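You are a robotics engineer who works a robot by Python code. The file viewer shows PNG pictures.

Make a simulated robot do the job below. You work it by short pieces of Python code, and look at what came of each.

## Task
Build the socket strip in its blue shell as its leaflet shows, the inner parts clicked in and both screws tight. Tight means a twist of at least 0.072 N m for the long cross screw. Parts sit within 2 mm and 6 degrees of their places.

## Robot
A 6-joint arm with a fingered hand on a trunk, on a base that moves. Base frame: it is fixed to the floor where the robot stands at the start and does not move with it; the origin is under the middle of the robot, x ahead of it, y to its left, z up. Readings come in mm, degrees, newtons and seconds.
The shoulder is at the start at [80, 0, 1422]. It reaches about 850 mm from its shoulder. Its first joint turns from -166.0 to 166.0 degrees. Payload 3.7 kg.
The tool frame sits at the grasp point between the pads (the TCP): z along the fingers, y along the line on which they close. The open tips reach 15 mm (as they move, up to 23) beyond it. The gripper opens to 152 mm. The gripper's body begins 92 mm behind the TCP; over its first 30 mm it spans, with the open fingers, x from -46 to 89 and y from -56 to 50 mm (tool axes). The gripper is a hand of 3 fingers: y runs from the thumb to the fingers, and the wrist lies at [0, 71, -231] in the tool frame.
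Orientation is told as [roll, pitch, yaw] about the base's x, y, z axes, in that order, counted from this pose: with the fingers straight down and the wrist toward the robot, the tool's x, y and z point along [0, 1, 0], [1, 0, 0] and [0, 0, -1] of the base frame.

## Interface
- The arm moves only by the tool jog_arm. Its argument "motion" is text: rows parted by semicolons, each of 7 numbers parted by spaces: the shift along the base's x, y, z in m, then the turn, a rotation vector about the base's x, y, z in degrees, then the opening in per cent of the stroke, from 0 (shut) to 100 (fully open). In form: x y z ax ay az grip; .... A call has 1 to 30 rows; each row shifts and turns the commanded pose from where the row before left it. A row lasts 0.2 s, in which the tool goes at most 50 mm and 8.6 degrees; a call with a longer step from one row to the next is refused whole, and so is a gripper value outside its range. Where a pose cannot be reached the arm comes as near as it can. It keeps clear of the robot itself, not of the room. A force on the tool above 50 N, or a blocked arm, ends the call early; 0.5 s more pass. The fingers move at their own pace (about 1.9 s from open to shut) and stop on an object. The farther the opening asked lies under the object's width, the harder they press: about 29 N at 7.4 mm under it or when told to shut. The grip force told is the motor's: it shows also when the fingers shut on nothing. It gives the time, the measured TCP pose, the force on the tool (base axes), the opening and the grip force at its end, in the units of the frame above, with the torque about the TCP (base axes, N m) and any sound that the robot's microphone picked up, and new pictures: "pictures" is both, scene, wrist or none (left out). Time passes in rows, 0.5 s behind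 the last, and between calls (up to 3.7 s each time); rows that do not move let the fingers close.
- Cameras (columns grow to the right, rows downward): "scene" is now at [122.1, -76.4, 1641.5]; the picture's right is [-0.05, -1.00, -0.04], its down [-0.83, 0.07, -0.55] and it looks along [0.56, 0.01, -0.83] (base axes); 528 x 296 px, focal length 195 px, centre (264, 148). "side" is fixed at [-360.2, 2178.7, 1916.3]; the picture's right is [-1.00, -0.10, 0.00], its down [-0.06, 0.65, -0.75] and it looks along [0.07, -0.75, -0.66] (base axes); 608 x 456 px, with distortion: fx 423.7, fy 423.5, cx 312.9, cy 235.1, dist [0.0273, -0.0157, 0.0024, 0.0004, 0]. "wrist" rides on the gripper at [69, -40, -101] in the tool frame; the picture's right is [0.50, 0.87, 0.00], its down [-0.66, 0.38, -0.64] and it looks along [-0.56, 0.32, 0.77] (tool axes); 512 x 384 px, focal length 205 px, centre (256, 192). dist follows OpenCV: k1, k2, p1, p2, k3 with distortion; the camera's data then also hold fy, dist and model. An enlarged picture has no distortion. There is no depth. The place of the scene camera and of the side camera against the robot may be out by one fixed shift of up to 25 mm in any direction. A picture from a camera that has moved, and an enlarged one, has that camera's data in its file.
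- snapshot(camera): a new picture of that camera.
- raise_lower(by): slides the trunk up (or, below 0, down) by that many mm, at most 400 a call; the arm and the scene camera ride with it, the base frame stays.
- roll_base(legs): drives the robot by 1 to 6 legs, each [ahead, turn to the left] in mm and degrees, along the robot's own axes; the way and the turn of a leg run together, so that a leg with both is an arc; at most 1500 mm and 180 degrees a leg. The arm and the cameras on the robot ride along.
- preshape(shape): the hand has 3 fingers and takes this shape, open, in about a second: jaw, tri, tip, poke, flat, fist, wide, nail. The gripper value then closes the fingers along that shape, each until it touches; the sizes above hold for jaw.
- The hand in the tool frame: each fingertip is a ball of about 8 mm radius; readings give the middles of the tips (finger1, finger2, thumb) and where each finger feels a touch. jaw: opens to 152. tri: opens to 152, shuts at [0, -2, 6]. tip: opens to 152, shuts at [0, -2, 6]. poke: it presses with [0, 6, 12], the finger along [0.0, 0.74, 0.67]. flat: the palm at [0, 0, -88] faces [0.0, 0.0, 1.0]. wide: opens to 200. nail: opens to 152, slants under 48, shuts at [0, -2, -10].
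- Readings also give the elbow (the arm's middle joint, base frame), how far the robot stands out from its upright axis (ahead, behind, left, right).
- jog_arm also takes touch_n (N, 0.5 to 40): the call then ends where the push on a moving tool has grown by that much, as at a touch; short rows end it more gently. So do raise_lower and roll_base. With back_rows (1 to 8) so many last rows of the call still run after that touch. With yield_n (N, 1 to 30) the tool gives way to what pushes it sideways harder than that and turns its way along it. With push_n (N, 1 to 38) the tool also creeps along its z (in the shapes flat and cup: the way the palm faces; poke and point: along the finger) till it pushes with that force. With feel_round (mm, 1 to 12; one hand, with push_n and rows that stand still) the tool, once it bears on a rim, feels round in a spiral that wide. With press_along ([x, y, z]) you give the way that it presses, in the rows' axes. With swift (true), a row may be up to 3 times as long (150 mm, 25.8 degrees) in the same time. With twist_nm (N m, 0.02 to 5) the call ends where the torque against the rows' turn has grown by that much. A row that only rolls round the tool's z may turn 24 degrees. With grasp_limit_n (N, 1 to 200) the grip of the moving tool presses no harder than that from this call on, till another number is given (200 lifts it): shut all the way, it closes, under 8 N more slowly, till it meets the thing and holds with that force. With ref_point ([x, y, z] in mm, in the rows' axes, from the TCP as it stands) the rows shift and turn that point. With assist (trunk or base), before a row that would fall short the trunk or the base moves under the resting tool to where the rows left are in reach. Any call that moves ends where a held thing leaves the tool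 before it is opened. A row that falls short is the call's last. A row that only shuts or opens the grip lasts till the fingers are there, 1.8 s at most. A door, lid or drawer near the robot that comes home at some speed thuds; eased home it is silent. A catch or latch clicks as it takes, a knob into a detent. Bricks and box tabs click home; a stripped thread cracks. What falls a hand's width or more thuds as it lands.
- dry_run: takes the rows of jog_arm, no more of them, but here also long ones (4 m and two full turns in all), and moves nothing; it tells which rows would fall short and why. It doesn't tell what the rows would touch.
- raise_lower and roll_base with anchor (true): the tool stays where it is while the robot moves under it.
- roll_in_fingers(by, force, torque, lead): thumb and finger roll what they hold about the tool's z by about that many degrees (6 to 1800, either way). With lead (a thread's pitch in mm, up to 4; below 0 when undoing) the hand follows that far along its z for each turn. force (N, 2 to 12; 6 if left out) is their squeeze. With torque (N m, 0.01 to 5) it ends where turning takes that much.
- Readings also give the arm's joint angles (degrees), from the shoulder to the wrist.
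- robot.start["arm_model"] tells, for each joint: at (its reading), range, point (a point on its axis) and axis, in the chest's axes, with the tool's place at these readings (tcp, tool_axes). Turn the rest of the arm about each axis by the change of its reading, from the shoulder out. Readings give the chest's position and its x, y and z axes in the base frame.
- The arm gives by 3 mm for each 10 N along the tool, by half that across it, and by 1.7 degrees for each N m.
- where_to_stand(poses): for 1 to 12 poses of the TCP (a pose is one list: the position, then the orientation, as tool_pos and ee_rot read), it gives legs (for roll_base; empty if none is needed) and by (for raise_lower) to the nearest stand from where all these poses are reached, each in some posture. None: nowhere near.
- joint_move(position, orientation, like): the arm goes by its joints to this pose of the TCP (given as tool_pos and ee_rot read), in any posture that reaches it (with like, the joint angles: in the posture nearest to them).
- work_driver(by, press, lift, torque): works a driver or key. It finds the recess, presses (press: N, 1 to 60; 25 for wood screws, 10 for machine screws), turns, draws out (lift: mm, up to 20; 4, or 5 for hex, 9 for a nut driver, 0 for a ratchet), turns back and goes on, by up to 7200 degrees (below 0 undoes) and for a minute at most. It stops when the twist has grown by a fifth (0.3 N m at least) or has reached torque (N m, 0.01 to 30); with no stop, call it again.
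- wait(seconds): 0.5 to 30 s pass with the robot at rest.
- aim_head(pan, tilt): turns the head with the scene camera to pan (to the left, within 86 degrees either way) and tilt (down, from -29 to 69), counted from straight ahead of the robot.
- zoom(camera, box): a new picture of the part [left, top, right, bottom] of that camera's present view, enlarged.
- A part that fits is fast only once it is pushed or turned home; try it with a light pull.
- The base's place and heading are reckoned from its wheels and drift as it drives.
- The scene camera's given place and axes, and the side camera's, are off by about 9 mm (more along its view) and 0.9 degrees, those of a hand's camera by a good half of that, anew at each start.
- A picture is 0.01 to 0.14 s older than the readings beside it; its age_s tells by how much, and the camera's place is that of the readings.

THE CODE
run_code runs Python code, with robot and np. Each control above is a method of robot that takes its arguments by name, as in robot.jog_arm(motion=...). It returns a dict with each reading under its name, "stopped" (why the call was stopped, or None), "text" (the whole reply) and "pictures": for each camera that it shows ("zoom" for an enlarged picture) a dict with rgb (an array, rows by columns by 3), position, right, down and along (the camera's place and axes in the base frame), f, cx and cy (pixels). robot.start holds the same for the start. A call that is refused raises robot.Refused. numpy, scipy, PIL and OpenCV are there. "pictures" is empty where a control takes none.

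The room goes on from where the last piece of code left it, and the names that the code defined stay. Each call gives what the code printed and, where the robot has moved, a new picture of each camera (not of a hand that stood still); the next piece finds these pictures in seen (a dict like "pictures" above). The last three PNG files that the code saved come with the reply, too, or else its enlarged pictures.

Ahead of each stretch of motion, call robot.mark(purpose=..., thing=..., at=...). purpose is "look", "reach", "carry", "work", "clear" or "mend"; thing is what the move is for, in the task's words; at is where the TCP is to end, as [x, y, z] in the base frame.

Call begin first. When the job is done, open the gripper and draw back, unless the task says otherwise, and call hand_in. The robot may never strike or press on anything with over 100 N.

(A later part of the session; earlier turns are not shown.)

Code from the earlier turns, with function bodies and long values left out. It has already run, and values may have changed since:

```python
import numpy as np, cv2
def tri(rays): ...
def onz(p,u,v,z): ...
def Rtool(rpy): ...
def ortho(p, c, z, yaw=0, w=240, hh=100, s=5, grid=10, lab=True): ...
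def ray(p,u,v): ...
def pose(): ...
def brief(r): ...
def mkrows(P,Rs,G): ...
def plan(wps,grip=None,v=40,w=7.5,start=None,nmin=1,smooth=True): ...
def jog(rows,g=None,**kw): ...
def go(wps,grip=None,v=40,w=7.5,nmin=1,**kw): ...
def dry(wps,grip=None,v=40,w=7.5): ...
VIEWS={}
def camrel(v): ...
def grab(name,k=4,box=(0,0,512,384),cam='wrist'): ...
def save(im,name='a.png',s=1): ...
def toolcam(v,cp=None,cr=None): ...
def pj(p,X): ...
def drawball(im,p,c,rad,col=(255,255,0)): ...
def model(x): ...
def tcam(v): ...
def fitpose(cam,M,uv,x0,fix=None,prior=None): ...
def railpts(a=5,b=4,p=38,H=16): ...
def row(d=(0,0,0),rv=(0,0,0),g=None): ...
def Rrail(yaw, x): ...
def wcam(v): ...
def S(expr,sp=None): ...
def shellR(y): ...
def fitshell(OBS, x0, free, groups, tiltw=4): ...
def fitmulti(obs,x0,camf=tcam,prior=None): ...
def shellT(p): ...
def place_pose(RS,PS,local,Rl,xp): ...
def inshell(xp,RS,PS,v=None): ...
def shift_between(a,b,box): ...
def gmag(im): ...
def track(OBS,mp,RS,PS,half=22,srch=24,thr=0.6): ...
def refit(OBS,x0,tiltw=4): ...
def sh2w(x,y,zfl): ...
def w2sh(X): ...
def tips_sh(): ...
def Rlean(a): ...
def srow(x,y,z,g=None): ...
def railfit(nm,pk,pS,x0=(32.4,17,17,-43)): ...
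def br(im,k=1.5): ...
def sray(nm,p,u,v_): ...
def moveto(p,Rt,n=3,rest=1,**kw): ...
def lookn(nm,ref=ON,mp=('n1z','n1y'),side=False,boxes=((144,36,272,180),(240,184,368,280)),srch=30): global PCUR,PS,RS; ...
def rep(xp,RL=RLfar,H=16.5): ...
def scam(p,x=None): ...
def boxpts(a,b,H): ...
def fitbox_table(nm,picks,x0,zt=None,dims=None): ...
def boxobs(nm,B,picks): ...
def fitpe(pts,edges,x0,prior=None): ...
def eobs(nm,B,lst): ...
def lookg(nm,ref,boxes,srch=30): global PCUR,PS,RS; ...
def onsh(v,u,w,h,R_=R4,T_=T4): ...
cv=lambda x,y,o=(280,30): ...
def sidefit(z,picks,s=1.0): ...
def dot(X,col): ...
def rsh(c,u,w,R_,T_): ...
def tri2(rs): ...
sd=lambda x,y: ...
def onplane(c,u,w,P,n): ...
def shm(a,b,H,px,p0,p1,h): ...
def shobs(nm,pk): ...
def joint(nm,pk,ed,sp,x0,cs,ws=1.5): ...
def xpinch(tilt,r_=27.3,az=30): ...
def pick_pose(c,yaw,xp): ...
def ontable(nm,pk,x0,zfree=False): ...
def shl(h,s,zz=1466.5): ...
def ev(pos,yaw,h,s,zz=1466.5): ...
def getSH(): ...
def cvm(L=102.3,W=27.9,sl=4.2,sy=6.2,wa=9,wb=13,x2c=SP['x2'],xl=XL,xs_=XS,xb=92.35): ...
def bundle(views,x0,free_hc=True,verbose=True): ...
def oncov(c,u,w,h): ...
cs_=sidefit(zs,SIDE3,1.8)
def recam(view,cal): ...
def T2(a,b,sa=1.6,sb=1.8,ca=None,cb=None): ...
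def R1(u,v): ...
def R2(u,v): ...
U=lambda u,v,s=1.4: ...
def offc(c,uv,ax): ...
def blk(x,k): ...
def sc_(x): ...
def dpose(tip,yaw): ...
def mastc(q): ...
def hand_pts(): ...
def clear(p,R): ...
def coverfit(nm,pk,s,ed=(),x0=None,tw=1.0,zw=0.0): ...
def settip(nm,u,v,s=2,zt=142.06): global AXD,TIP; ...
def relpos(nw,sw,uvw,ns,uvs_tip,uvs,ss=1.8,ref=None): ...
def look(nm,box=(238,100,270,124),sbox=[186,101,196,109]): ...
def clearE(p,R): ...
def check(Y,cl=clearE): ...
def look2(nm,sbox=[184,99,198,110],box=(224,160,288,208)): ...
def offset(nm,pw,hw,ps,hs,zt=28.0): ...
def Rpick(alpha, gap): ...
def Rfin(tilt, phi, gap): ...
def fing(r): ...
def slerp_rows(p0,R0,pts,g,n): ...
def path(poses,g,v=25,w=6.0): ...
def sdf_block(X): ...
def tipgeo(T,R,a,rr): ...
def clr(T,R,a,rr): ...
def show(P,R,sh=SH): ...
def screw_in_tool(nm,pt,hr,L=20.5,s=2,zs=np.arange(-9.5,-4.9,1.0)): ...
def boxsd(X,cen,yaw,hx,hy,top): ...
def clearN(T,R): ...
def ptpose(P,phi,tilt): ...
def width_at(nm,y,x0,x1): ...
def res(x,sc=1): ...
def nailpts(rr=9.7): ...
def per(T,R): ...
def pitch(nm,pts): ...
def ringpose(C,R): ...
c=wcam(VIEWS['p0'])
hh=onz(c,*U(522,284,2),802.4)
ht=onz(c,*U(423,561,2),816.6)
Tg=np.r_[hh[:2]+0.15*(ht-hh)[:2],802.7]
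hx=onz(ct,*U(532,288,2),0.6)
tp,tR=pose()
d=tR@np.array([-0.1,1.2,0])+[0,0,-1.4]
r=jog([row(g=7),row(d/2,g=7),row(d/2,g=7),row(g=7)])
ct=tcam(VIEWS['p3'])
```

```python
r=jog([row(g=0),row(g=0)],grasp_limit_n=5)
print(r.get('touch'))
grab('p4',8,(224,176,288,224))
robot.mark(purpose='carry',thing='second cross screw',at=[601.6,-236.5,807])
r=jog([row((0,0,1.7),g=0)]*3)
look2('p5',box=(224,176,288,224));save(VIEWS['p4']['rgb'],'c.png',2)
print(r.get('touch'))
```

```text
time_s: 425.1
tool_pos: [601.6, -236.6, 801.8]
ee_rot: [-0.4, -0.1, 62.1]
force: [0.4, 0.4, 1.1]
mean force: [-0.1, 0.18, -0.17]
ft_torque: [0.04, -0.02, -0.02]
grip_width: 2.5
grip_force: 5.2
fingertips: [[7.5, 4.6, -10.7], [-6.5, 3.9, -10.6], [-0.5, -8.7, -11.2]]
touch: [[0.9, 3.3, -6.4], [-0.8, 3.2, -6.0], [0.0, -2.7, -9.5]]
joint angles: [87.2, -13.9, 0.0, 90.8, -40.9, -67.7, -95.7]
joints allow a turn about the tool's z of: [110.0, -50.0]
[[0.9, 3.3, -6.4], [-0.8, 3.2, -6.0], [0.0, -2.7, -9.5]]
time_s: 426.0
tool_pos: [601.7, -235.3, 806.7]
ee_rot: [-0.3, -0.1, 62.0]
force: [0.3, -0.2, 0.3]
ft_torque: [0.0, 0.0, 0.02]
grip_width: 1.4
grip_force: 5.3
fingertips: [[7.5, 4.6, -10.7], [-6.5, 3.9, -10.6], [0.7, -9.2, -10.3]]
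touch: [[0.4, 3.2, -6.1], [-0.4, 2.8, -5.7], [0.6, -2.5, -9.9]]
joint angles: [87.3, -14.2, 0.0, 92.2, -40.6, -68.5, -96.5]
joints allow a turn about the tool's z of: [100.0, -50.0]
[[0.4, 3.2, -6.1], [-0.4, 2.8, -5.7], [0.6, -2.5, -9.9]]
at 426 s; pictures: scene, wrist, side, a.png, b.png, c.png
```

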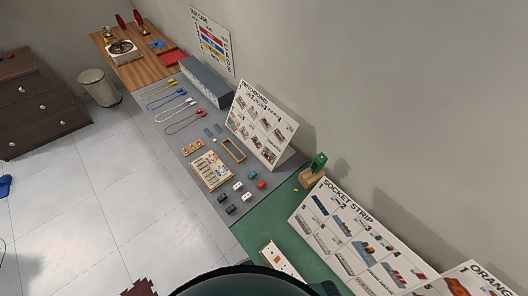

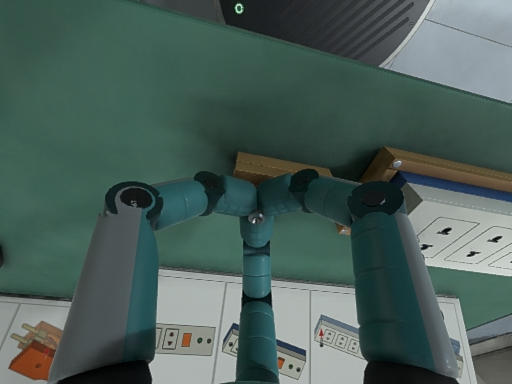

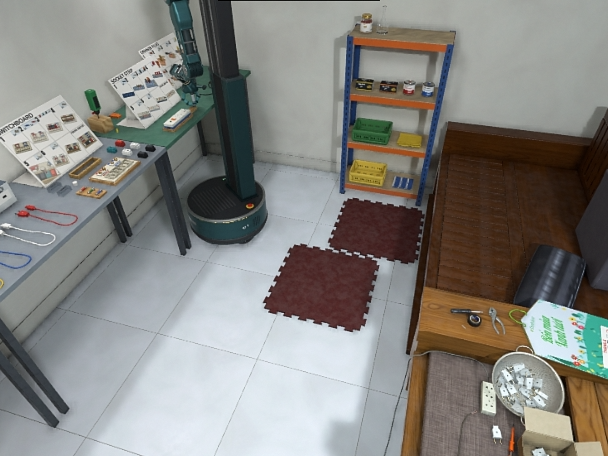

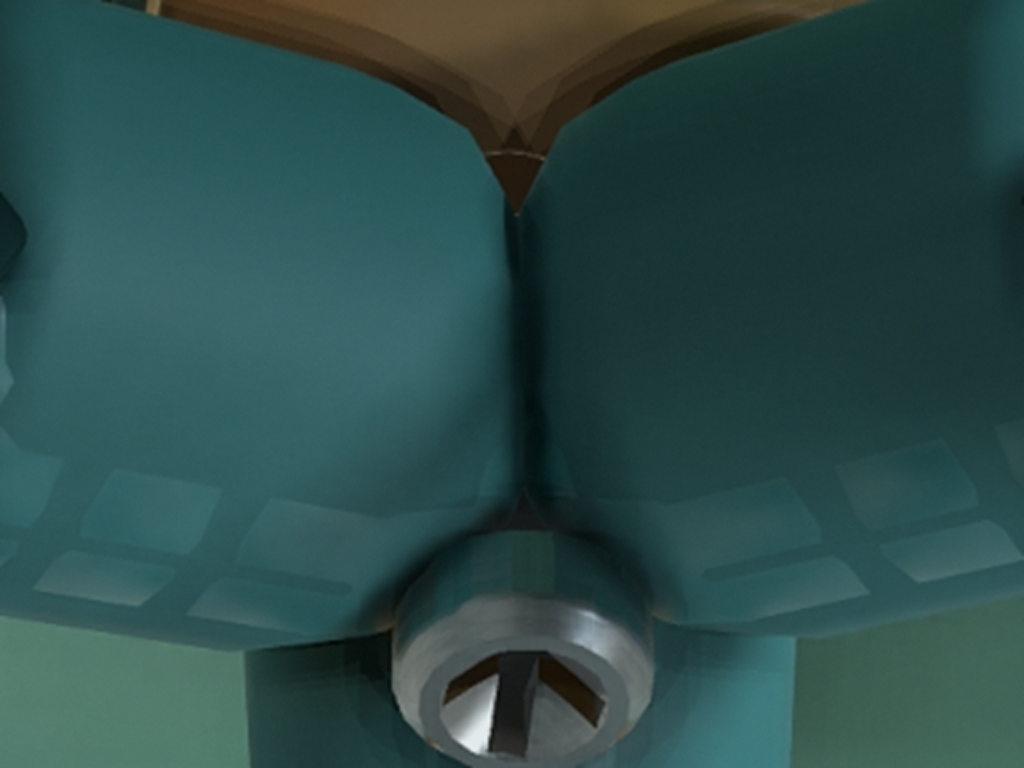

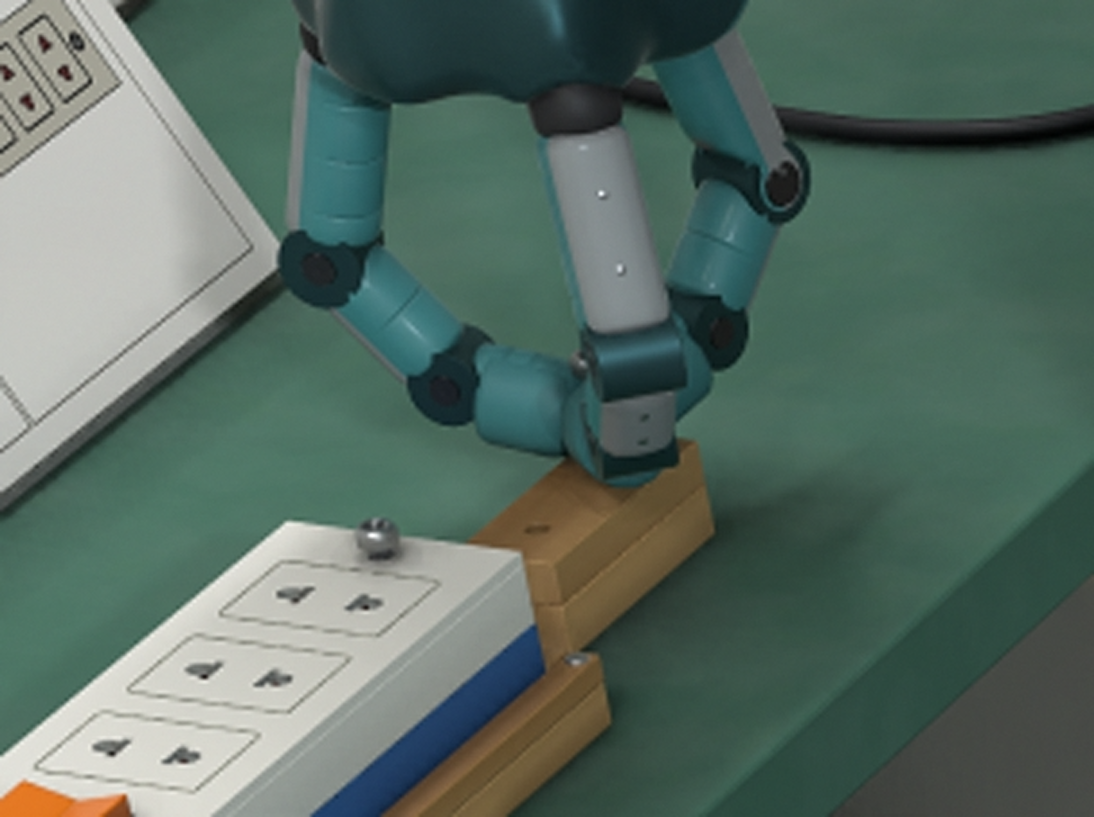

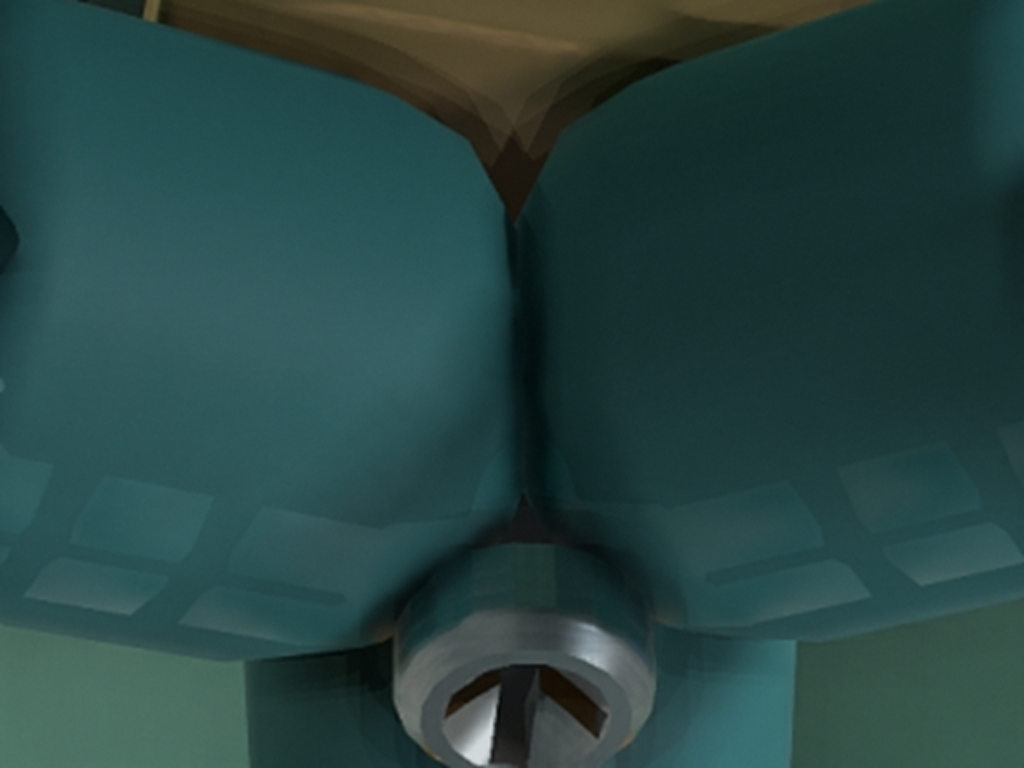

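```python
ct=tcam(VIEWS['p3']);print('hole in tool at the pick',onz(ct,*U(500,293,2),-0.6).round(2))
ct=tcam(VIEWS['p5'])
for zt in (-21,-22,-23): print(zt,onz(ct,*U(523,705,2),zt).round(2))
NP,NR=nailpts(8.5)
rows,Y,g=plan([((603,-231,842),66),((645,-110,846),92),((652.5,25,843),120),((652.5,38.7,837),122)],0,v=22,w=6)
print(robot.dry_run(motion='; '.join(rows))['text'])
for y in Y: print(y[[0,1,2,5]].round(),{k:float(v) for k,v in clearN(y[:3],Rtool(y[3:])).items() if k in('strip','screw1')},show(y[:3],Rtool(y[3:])))
```

```text
hole in tool at the pick [-0.01 -0.48 -0.6 ]
-21 [ -0.49   0.77 -21.  ]
-22 [  0.46   0.22 -22.  ]
-23 [  1.42  -0.34 -23.  ]
would fall short: row 9, 10, 11, 12, 13, 14, 15, 16 (row 9: the arm would meet the robot's body; short by 8.0 mm and 2.0 degrees; another posture of the arm reaches the last pose; with assist the robot looks for a place from which the rows are in reach)
fingertips at the last pose, as now bent (base frame): [[644.0, 38.0, 847.0], [657.0, 45.0, 847.0], [658.0, 31.0, 847.0]]
[ 602. -235.  807.   62.] {'strip': 39.2, 'screw1': 52.5} [86, -14, 93, -41, -70, -96] m45 k90
[ 602. -234.  817.   63.] {'strip': 43.6, 'screw1': 55.1} [86, -15, 96, -40, -71, -98] m44 k90
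[ 603. -231.  838.   66.] {'strip': 52.9, 'screw1': 60.9} [85, -17, 101, -39, -73, -102] m42 k88
[ 608. -215.  843.   69.] {'strip': 42.9, 'screw1': 49.1} [81, -19, 104, -39, -74, -102] m41 k81
[ 615. -195.  843.   74.] {'strip': 30.4, 'screw1': 34.0} [75, -21, 105, -39, -74, -100] m40 k70
[ 622. -176.  844.   78.] {'strip': 24.4, 'screw1': 21.8} [68, -22, 106, -40, -76, -98] m39 k57
[ 629. -156.  844.   82.] {'strip': 23.0, 'screw1': 14.4} [61, -23, 107, -40, -77, -96] m37 k42
[ 636. -136.  845.   86.] {'strip': 23.6, 'screw1': 17.8} [53, -24, 108, -40, -79, -93] m35 k28
[ 643. -116.  846.   91.] {'strip': 24.3, 'screw1': 24.2} [46, -24, 108, -40, -81, -91] m33 k15
[646. -96. 846.  95.] {'strip': 24.2, 'screw1': 31.2} [38, -25, 108, -40, -84, -88] m31 k3
[647. -75. 845.  99.] {'strip': 23.7, 'screw1': 44.1} [30, -25, 108, -40, -86, -85] m29 k-7
[648. -54. 845. 104.] {'strip': 23.3, 'screw1': 60.2} [22, -25, 108, -40, -88, -82] m26 k-13
[649. -33. 844. 108.] {'strip': 22.8, 'screw1': 77.4} [14, -24, 108, -39, -91, -79] m24 k-14
[650. -12. 844. 112.] {'strip': 22.3, 'screw1': 95.5} [7, -23, 107, -39, -92, -77] m22 k-11
[652.   9. 843. 117.] {'strip': 21.9, 'screw1': 114.6} [1, -22, 106, -39, -94, -76] m21 k-4
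[652.  29. 841. 121.] {'strip': 19.6, 'screw1': 126.1} [-5, -20, 105, -39, -95, -75] m20 k5
[653.  39. 837. 122.] {'strip': 15.5, 'screw1': 128.5} [-7, -19, 103, -38, -95, -74] m19 k11
at 426 s; pictures: scene, wrist, side
```

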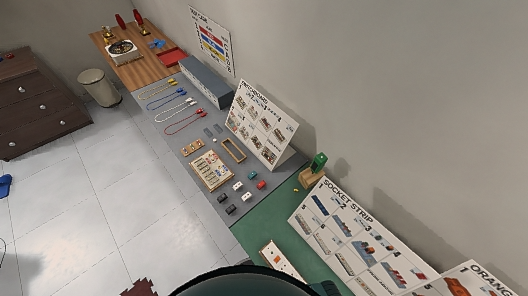

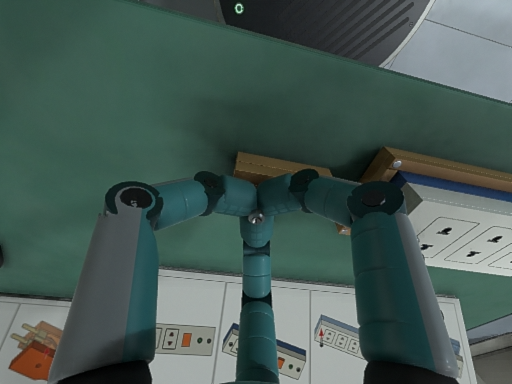

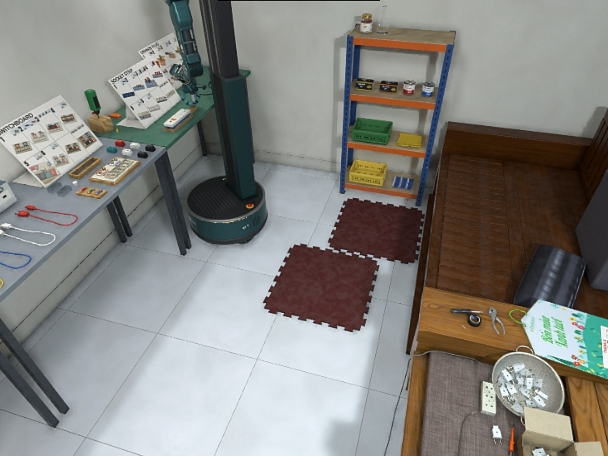

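```python
rows,Y,g=plan([((606,-229,841),65),((676,-110,843),82),((676,-20,842),98),((655,32,840),115),((652.5,38.7,836),118)],0,v=24,w=6)
print(robot.dry_run(motion='; '.join(rows))['text'])
for y in Y: print(y[[0,1,2,5]].round(),{k:float(v) for k,v in clearN(y[:3],Rtool(y[3:])).items() if k in('strip','screw1')},show(y[:3],Rtool(y[3:])),int(clearE(y[:3],Rtool(y[3:]))))
```

```text
every row is in reach
fingertips at the last pose, as now bent (base frame): [[644.0, 38.0, 845.0], [657.0, 45.0, 845.0], [657.0, 30.0, 845.0]]
[ 602. -235.  807.   62.] {'strip': 39.2, 'screw1': 52.5} [86, -14, 93, -41, -70, -96] m45 k90 88
[ 603. -233.  818.   63.] {'strip': 43.0, 'screw1': 54.0} [85, -15, 96, -40, -71, -97] m43 k89 91
[ 606. -228.  839.   65.] {'strip': 50.7, 'screw1': 57.4} [84, -17, 102, -39, -75, -101] m40 k87 99
[ 617. -210.  841.   68.] {'strip': 36.5, 'screw1': 40.1} [77, -18, 103, -40, -77, -98] m38 k78 94
[ 629. -190.  842.   71.] {'strip': 24.9, 'screw1': 23.3} [71, -19, 104, -40, -79, -95] m35 k68 88
[ 640. -171.  842.   73.] {'strip': 21.0, 'screw1': 13.6} [64, -19, 104, -40, -82, -92] m33 k58 81
[ 652. -151.  842.   76.] {'strip': 20.9, 'screw1': 17.7} [57, -19, 104, -40, -85, -89] m30 k49 75
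[ 664. -131.  843.   79.] {'strip': 22.1, 'screw1': 32.2} [50, -18, 104, -40, -88, -86] m27 k44 69
[ 675. -111.  843.   82.] {'strip': 23.1, 'screw1': 43.6} [43, -17, 103, -40, -90, -83] m24 k41 64
[676. -89. 843.  86.] {'strip': 22.6, 'screw1': 51.0} [36, -18, 103, -40, -92, -81] m23 k33 67
[676. -66. 843.  90.] {'strip': 21.9, 'screw1': 63.0} [29, -18, 103, -39, -94, -78] m21 k26 72
[676. -43. 842.  94.] {'strip': 21.2, 'screw1': 77.4} [22, -18, 103, -39, -96, -76] m19 k23 77
[676. -20. 842.  98.] {'strip': 20.5, 'screw1': 93.1} [15, -17, 103, -38, -98, -74] m17 k23 83
[669.  -3. 841. 104.] {'strip': 19.8, 'screw1': 104.8} [8, -18, 103, -38, -98, -73] m17 k18 93
[662.  15. 841. 109.] {'strip': 19.2, 'screw1': 118.1} [2, -18, 103, -38, -98, -72] m16 k15 105
[655.  32. 839. 115.] {'strip': 18.0, 'screw1': 130.1} [-4, -18, 103, -38, -98, -71] m16 k15 111
[652.  39. 836. 118.] {'strip': 14.5, 'screw1': 130.3} [-7, -18, 102, -38, -97, -71] m17 k16 110
at 426 s; pictures: scene, wrist, side
```

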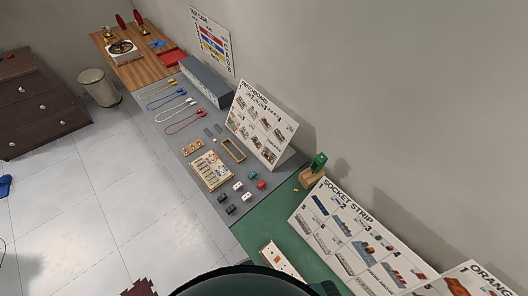

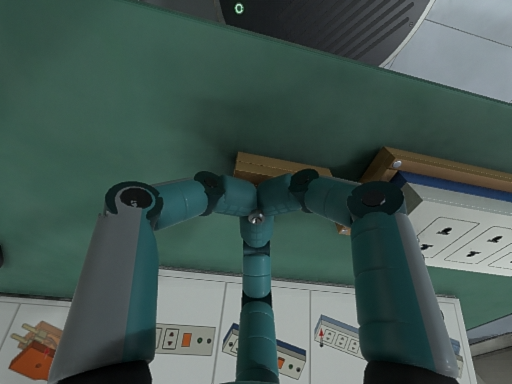

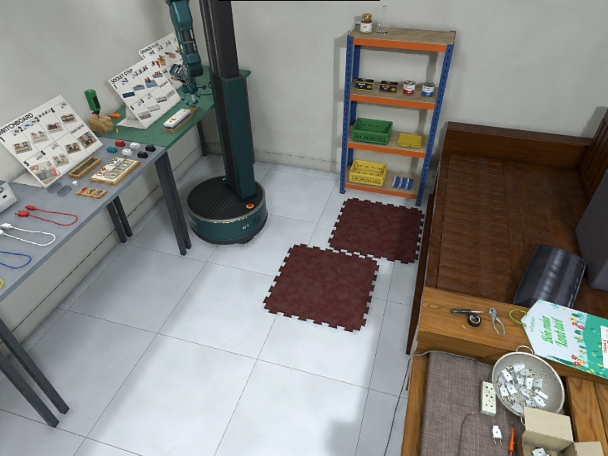

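```python
robot.mark(purpose='carry',thing='second cross screw',at=[652.5,38.7,836])
r=jog(rows)
look2('q0',sbox=[162,111,176,122],box=(224,140,288,188))
v=grab('q0w',4,(192,96,320,288)); save(v['rgb'],'c.png',1.2)
print(r.get('touch'))
```

```text
time_s: 429.7
tool_pos: [653.9, 37.0, 835.5]
ee_rot: [0.1, 0.1, 118.0]
force: [0.5, 0.1, 0.5]
ft_torque: [-0.01, 0.0, -0.01]
grip_width: 1.4
grip_force: 5.0
fingertips: [[7.5, 4.6, -10.7], [-6.5, 3.9, -10.6], [0.7, -9.2, -10.3]]
touch: [[1.4, 4.0, -6.3], [-0.5, 3.2, -5.7], [0.3, -2.6, -9.8]]
joint angles: [-6.2, -18.8, 0.0, 102.2, -37.9, -96.9, -71.4]
joints allow a turn about the tool's z of: [40.0, -10.0]
[[1.4, 4.0, -6.3], [-0.5, 3.2, -5.7], [0.3, -2.6, -9.8]]
at 430 s; pictures: scene, wrist, side, a.png, b.png, c.png
```

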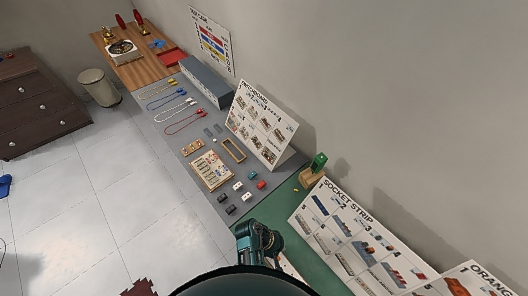

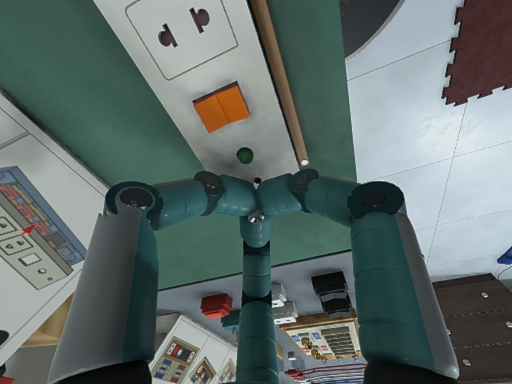

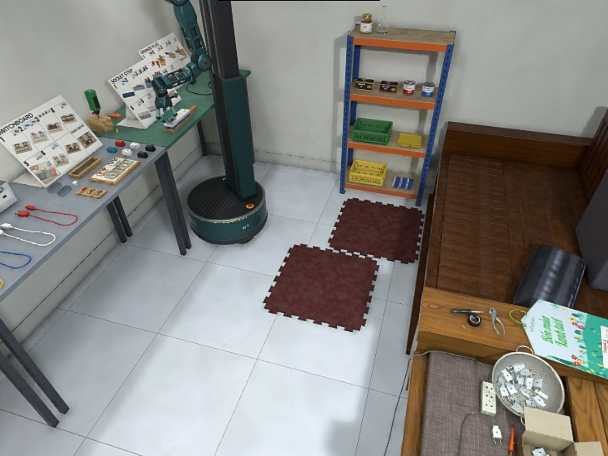

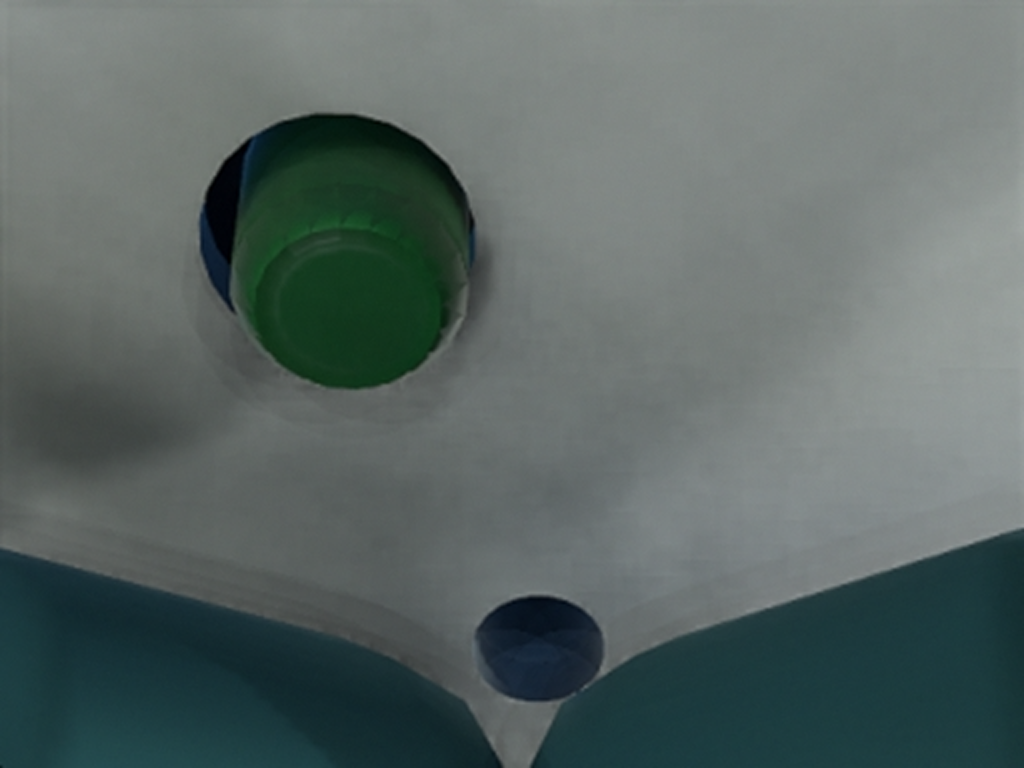

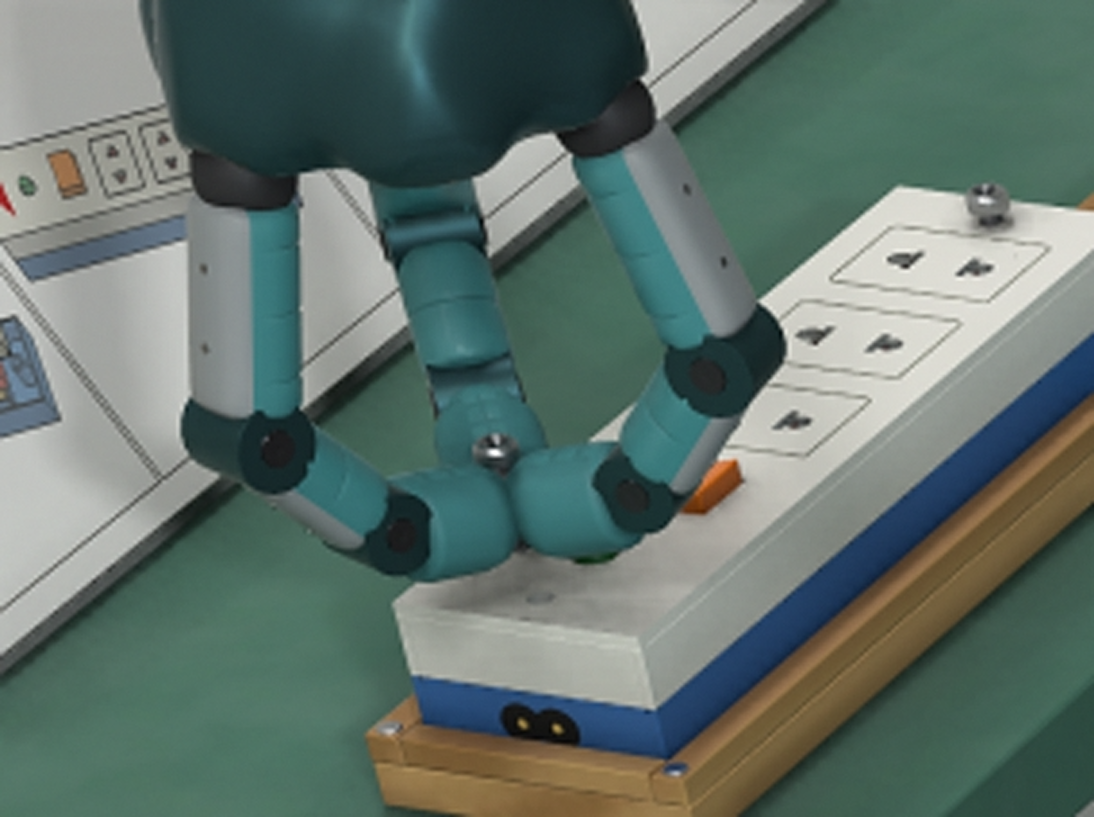

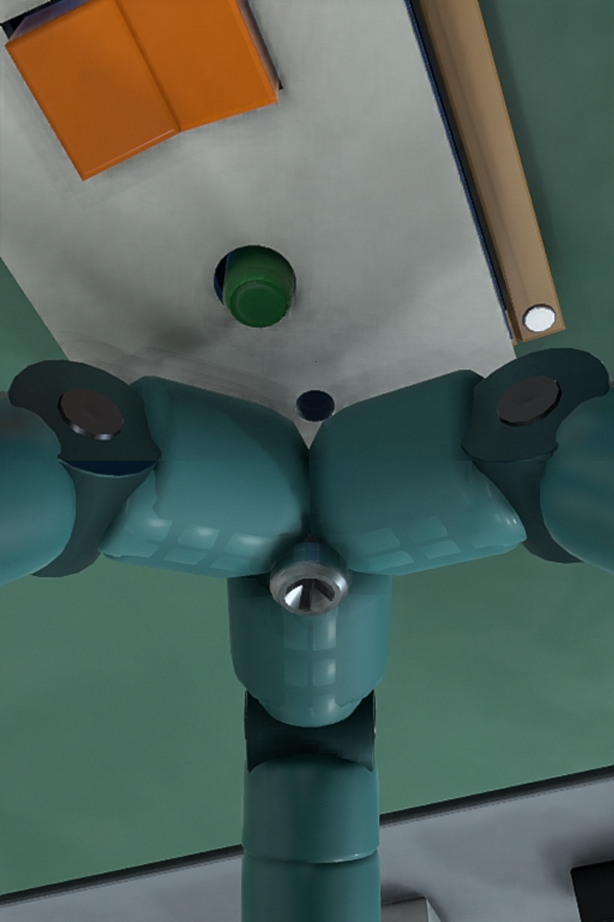

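```python
tp,tR=pose();c=wcam(VIEWS['q0']);ct=tcam(VIEWS['q0'])
for zz in (822,822.5,823,823.5): X=onz(c,*U(540,648,2),zz);print(zz,X.round(2),(tR.T@(X-tp)).round(2))
cw=tcam(VIEWS['q0w']);print('head top',[onz(cw,*U(308.5,596,1.2),z).round(2) for z in(-21,-22,-23)])
cs=recam(VIEWS['q0s'],cs_)
Hd=tp+tR@onz(cw,*U(308.5,596,1.2),-21.7)
o,d=ray(cs,*U(494,444,1.8));cs['position']=cs['position']+(Hd-(o+d*((Hd-o)@d)))
X,e=tri([ray(c,*U(540,648,2)),ray(cs,*U(540,597,1.8))]);print('hole',X.round(2),e,(tR.T@(X-tp)).round(2))
im=VIEWS['q0s']['rgb'][230:345,245:335].astype(float);im=np.clip((im-5)*1.4,0,255).astype(np.uint8)
big=cv2.resize(im,None,fx=9,fy=9,interpolation=cv2.INTER_CUBIC).copy()
for cen,rad,col in ((X,2.8,(0,255,0)),(Hd,3.2,(255,255,0)),(Hd+[0,0,-24.2],2.45,(0,255,255))):
    for t in np.arange(0,6.28,0.25):
        u,v=pj(cs,cen+rad*np.array([np.cos(t),np.sin(t),0]));cv2.circle(big,(int((u+.5-245)*9),int((v+.5-230)*9)),1,col,-1)
save(big,'a.png',1)
```

```text
822 [652.66  37.32 822.  ] [ 0.92  0.89 13.5 ]
822.5 [652.47  37.   822.5 ] [ 1.24  0.7  13.  ]
823 [652.27  36.68 823.  ] [ 1.56  0.5  12.5 ]
823.5 [652.08  36.36 823.5 ] [ 1.89  0.31 12.  ]
head top [array([ -0.71,   0.68, -21.  ]), array([  0.25,   0.13, -22.  ]), array([  1.21,  -0.43, -23.  ])]
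hole [652.28  36.4  823.63] [0.2, 0.2] [ 1.69  0.25 11.88]
at 430 s; pictures: a.png
```

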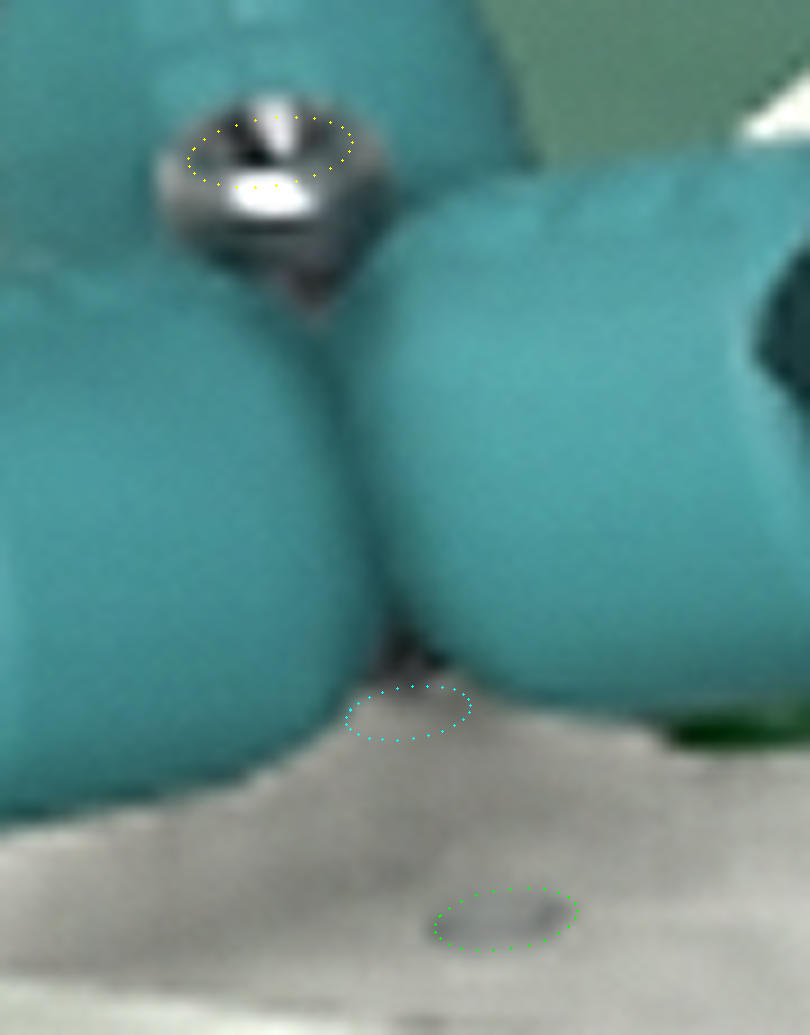

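```python
tp,tR=pose();c=wcam(VIEWS['q0'])
ZC=822.9
HL=onz(c,*U(540,648,2),ZC);LP0=onz(c,*U(338,232,2),ZC);LT0=onz(c,*U(349,314,2),ZC+5);print(HL,LP0,np.linalg.norm(HL-LP0))
PTs=np.array([0.1,-0.3,2.9])
T=HL+[0,0,3]-tR@PTs;d=T-tp;print(d)
r=jog([row(d/3,g=0)]*3,touch_n=3)
look2('q1',sbox=[162,111,176,122],box=(224,140,288,188))
v=grab('q1h',8,(224,192,288,240)); save(v['rgb'],'c.png',2)
```

```text
[652.31  36.74 822.9 ] [648.49  15.97 822.9 ] 21.121566085703538
[-1.64  0.06 -6.7 ]
time_s: 430.8
tool_pos: [652.9, 37.5, 829.7]
ee_rot: [0.2, 0.0, 117.9]
force: [-0.6, -0.2, -0.1]
ft_torque: [-0.01, -0.02, 0.02]
grip_width: 0.8
grip_force: 5.0
fingertips: [[7.5, 4.9, -9.8], [-6.5, 3.9, -10.6], [0.7, -9.2, -10.3]]
touch: [[2.1, 0.2, -9.8], [-1.9, 0.2, -10.1], [0.2, -3.2, -9.2]]
joint angles: [-6.3, -18.8, 0.0, 100.7, -37.7, -95.8, -70.4]
joints allow a turn about the tool's z of: [40.0, -10.0]
at 431 s; pictures: scene, wrist, side, a.png, b.png, c.png
```

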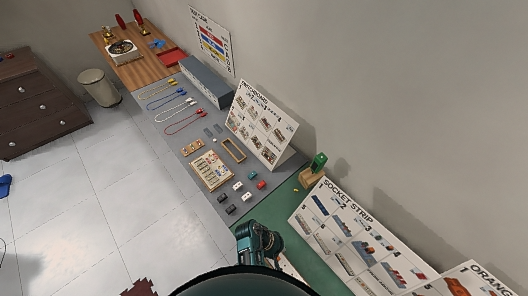

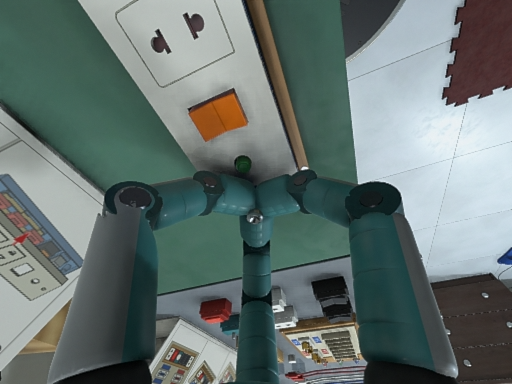

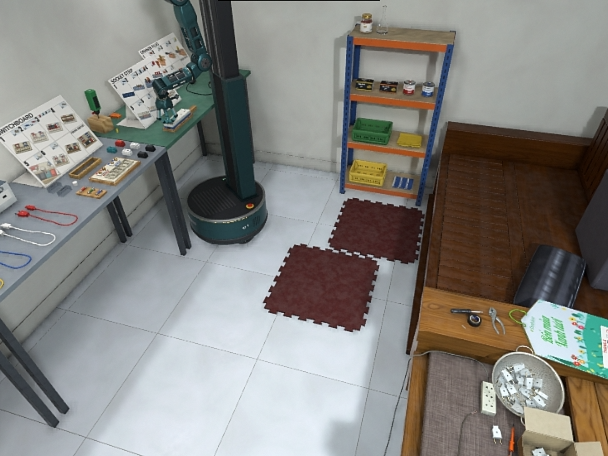

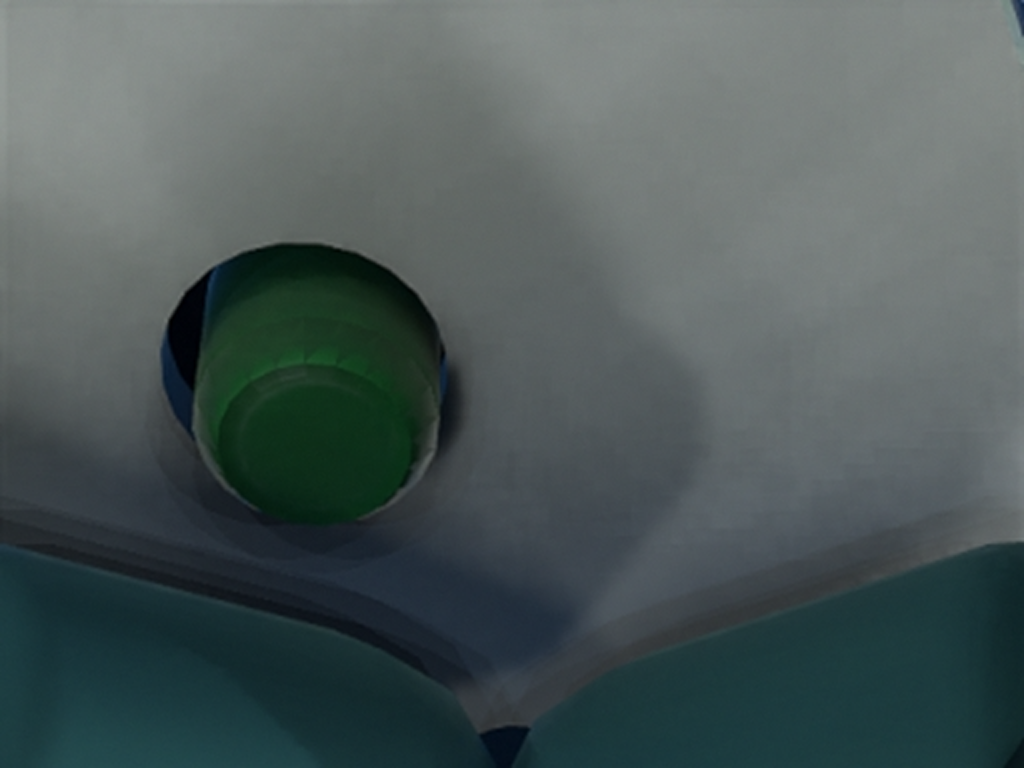

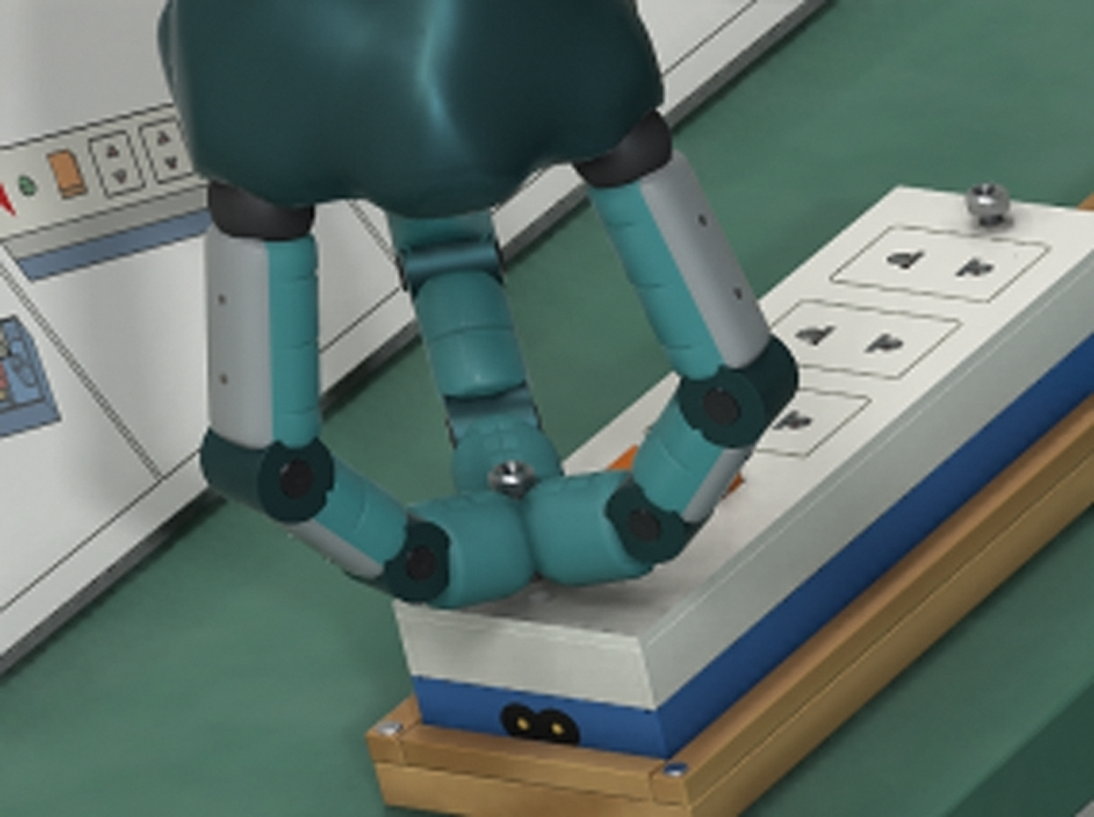

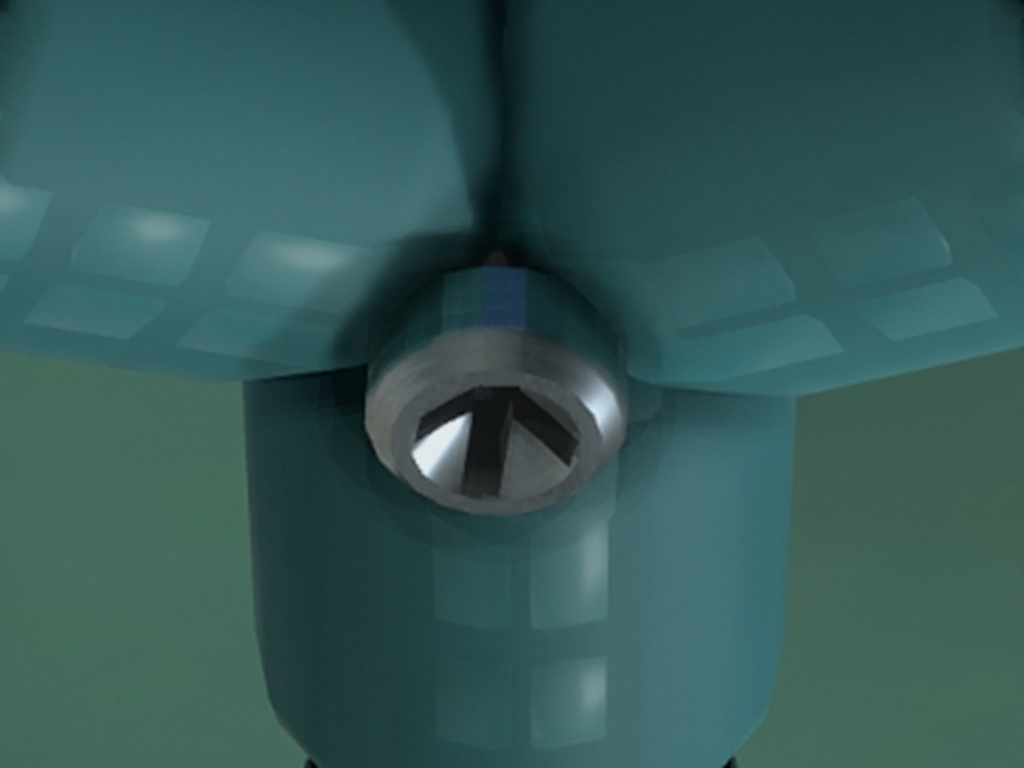

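```python
tp,tR=pose();c=wcam(VIEWS['q1']);ch=tcam(VIEWS['q1h'])
print('head',[onz(ch,*U(495,442,2),z).round(2) for z in(-21,-21.7,-22.5)])
for zz in (822.5,823.2):
    LP=onz(c,*U(303,364,2),zz);LPa=onz(wcam(VIEWS['q0']),*U(338,232,2),zz);HLa=onz(wcam(VIEWS['q0']),*U(540,648,2),zz)
    X=HLa+(LP-LPa);X2=onz(c,*U(515,780,2),zz)
    print(zz,(LP-LPa).round(2),(tR.T@(X-tp)).round(2),(tR.T@(X2-tp)).round(2))
im=VIEWS['q1s']['rgb'][245:345,255:345].astype(float);im=np.clip((im-5)*1.6,0,255).astype(np.uint8)
save(cv2.resize(im,None,fx=9,fy=9,interpolation=cv2.INTER_CUBIC),'a.png',1)
```

```text
head [array([ -0.67,  -0.23, -21.  ]), array([  0.  ,  -0.61, -21.7 ]), array([  0.77,  -1.05, -22.5 ])]
822.5 [1.1  1.81 0.  ] [-1.23  0.85  7.2 ] [-1.36  0.99  7.2 ]
823.2 [1.07 1.78 0.  ] [-0.74  0.57  6.5 ] [-0.87  0.7   6.5 ]
at 431 s; pictures: a.png
```

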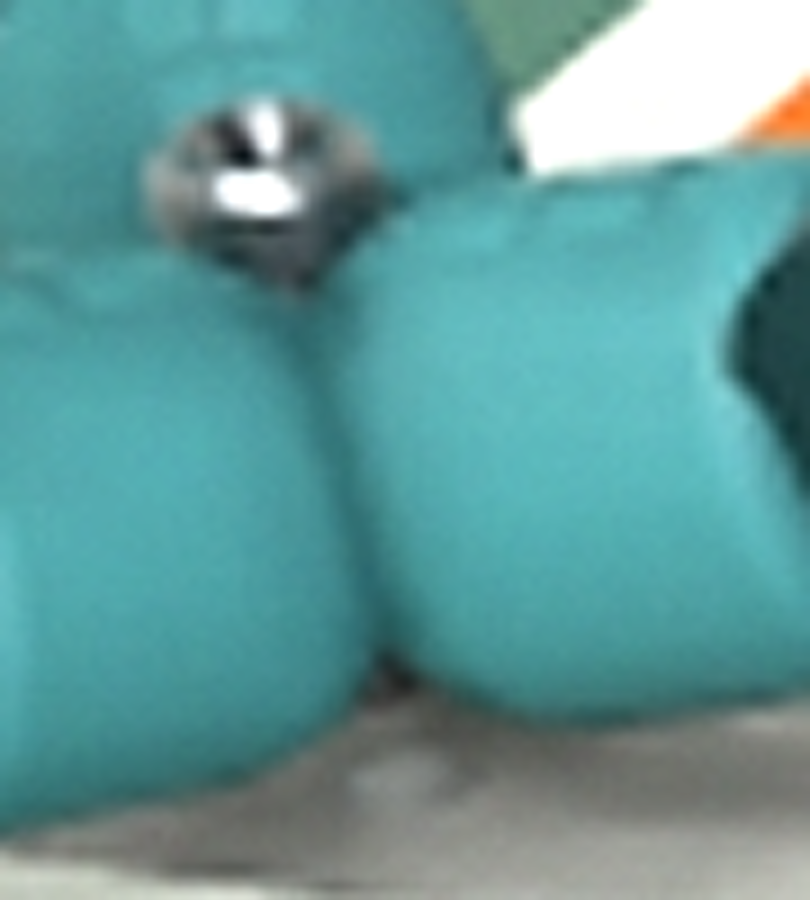

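```python
d=np.array([0.0,1.2,-1.2])
rows=[row(d/2,(0,0,3),g=0)]*2
print(robot.dry_run(motion='; '.join(rows))['text'])
r=jog(rows,touch_n=3)
look2('q2',sbox=[162,111,176,122],box=(224,144,288,192))
v=grab('q2h',8,(224,192,288,240)); save(v['rgb'],'c.png',2)
```

```text
every row is in reach
fingertips at the last pose, as now bent (base frame): [[643.0, 39.0, 838.0], [655.0, 47.0, 838.0], [656.0, 32.0, 838.0]]
time_s: 431.7
tool_pos: [650.4, 40.0, 827.8]
ee_rot: [0.2, 0.0, 124.0]
force: [0.7, -0.7, 0.5]
ft_torque: [0.04, 0.01, -0.01]
grip_width: 1.2
grip_force: 4.8
fingertips: [[7.5, 4.9, -9.8], [-6.8, 4.7, -10.9], [0.7, -9.2, -10.3]]
touch: [[2.7, 0.8, -9.6], [-1.9, 0.9, -9.6], [0.1, -2.5, -10.5]]
joint angles: [-7.5, -19.6, 0.0, 101.0, -38.6, -92.3, -73.9]
joints allow a turn about the tool's z of: [50.0, -10.0]
at 432 s; pictures: scene, wrist, side, a.png, b.png, c.png
```

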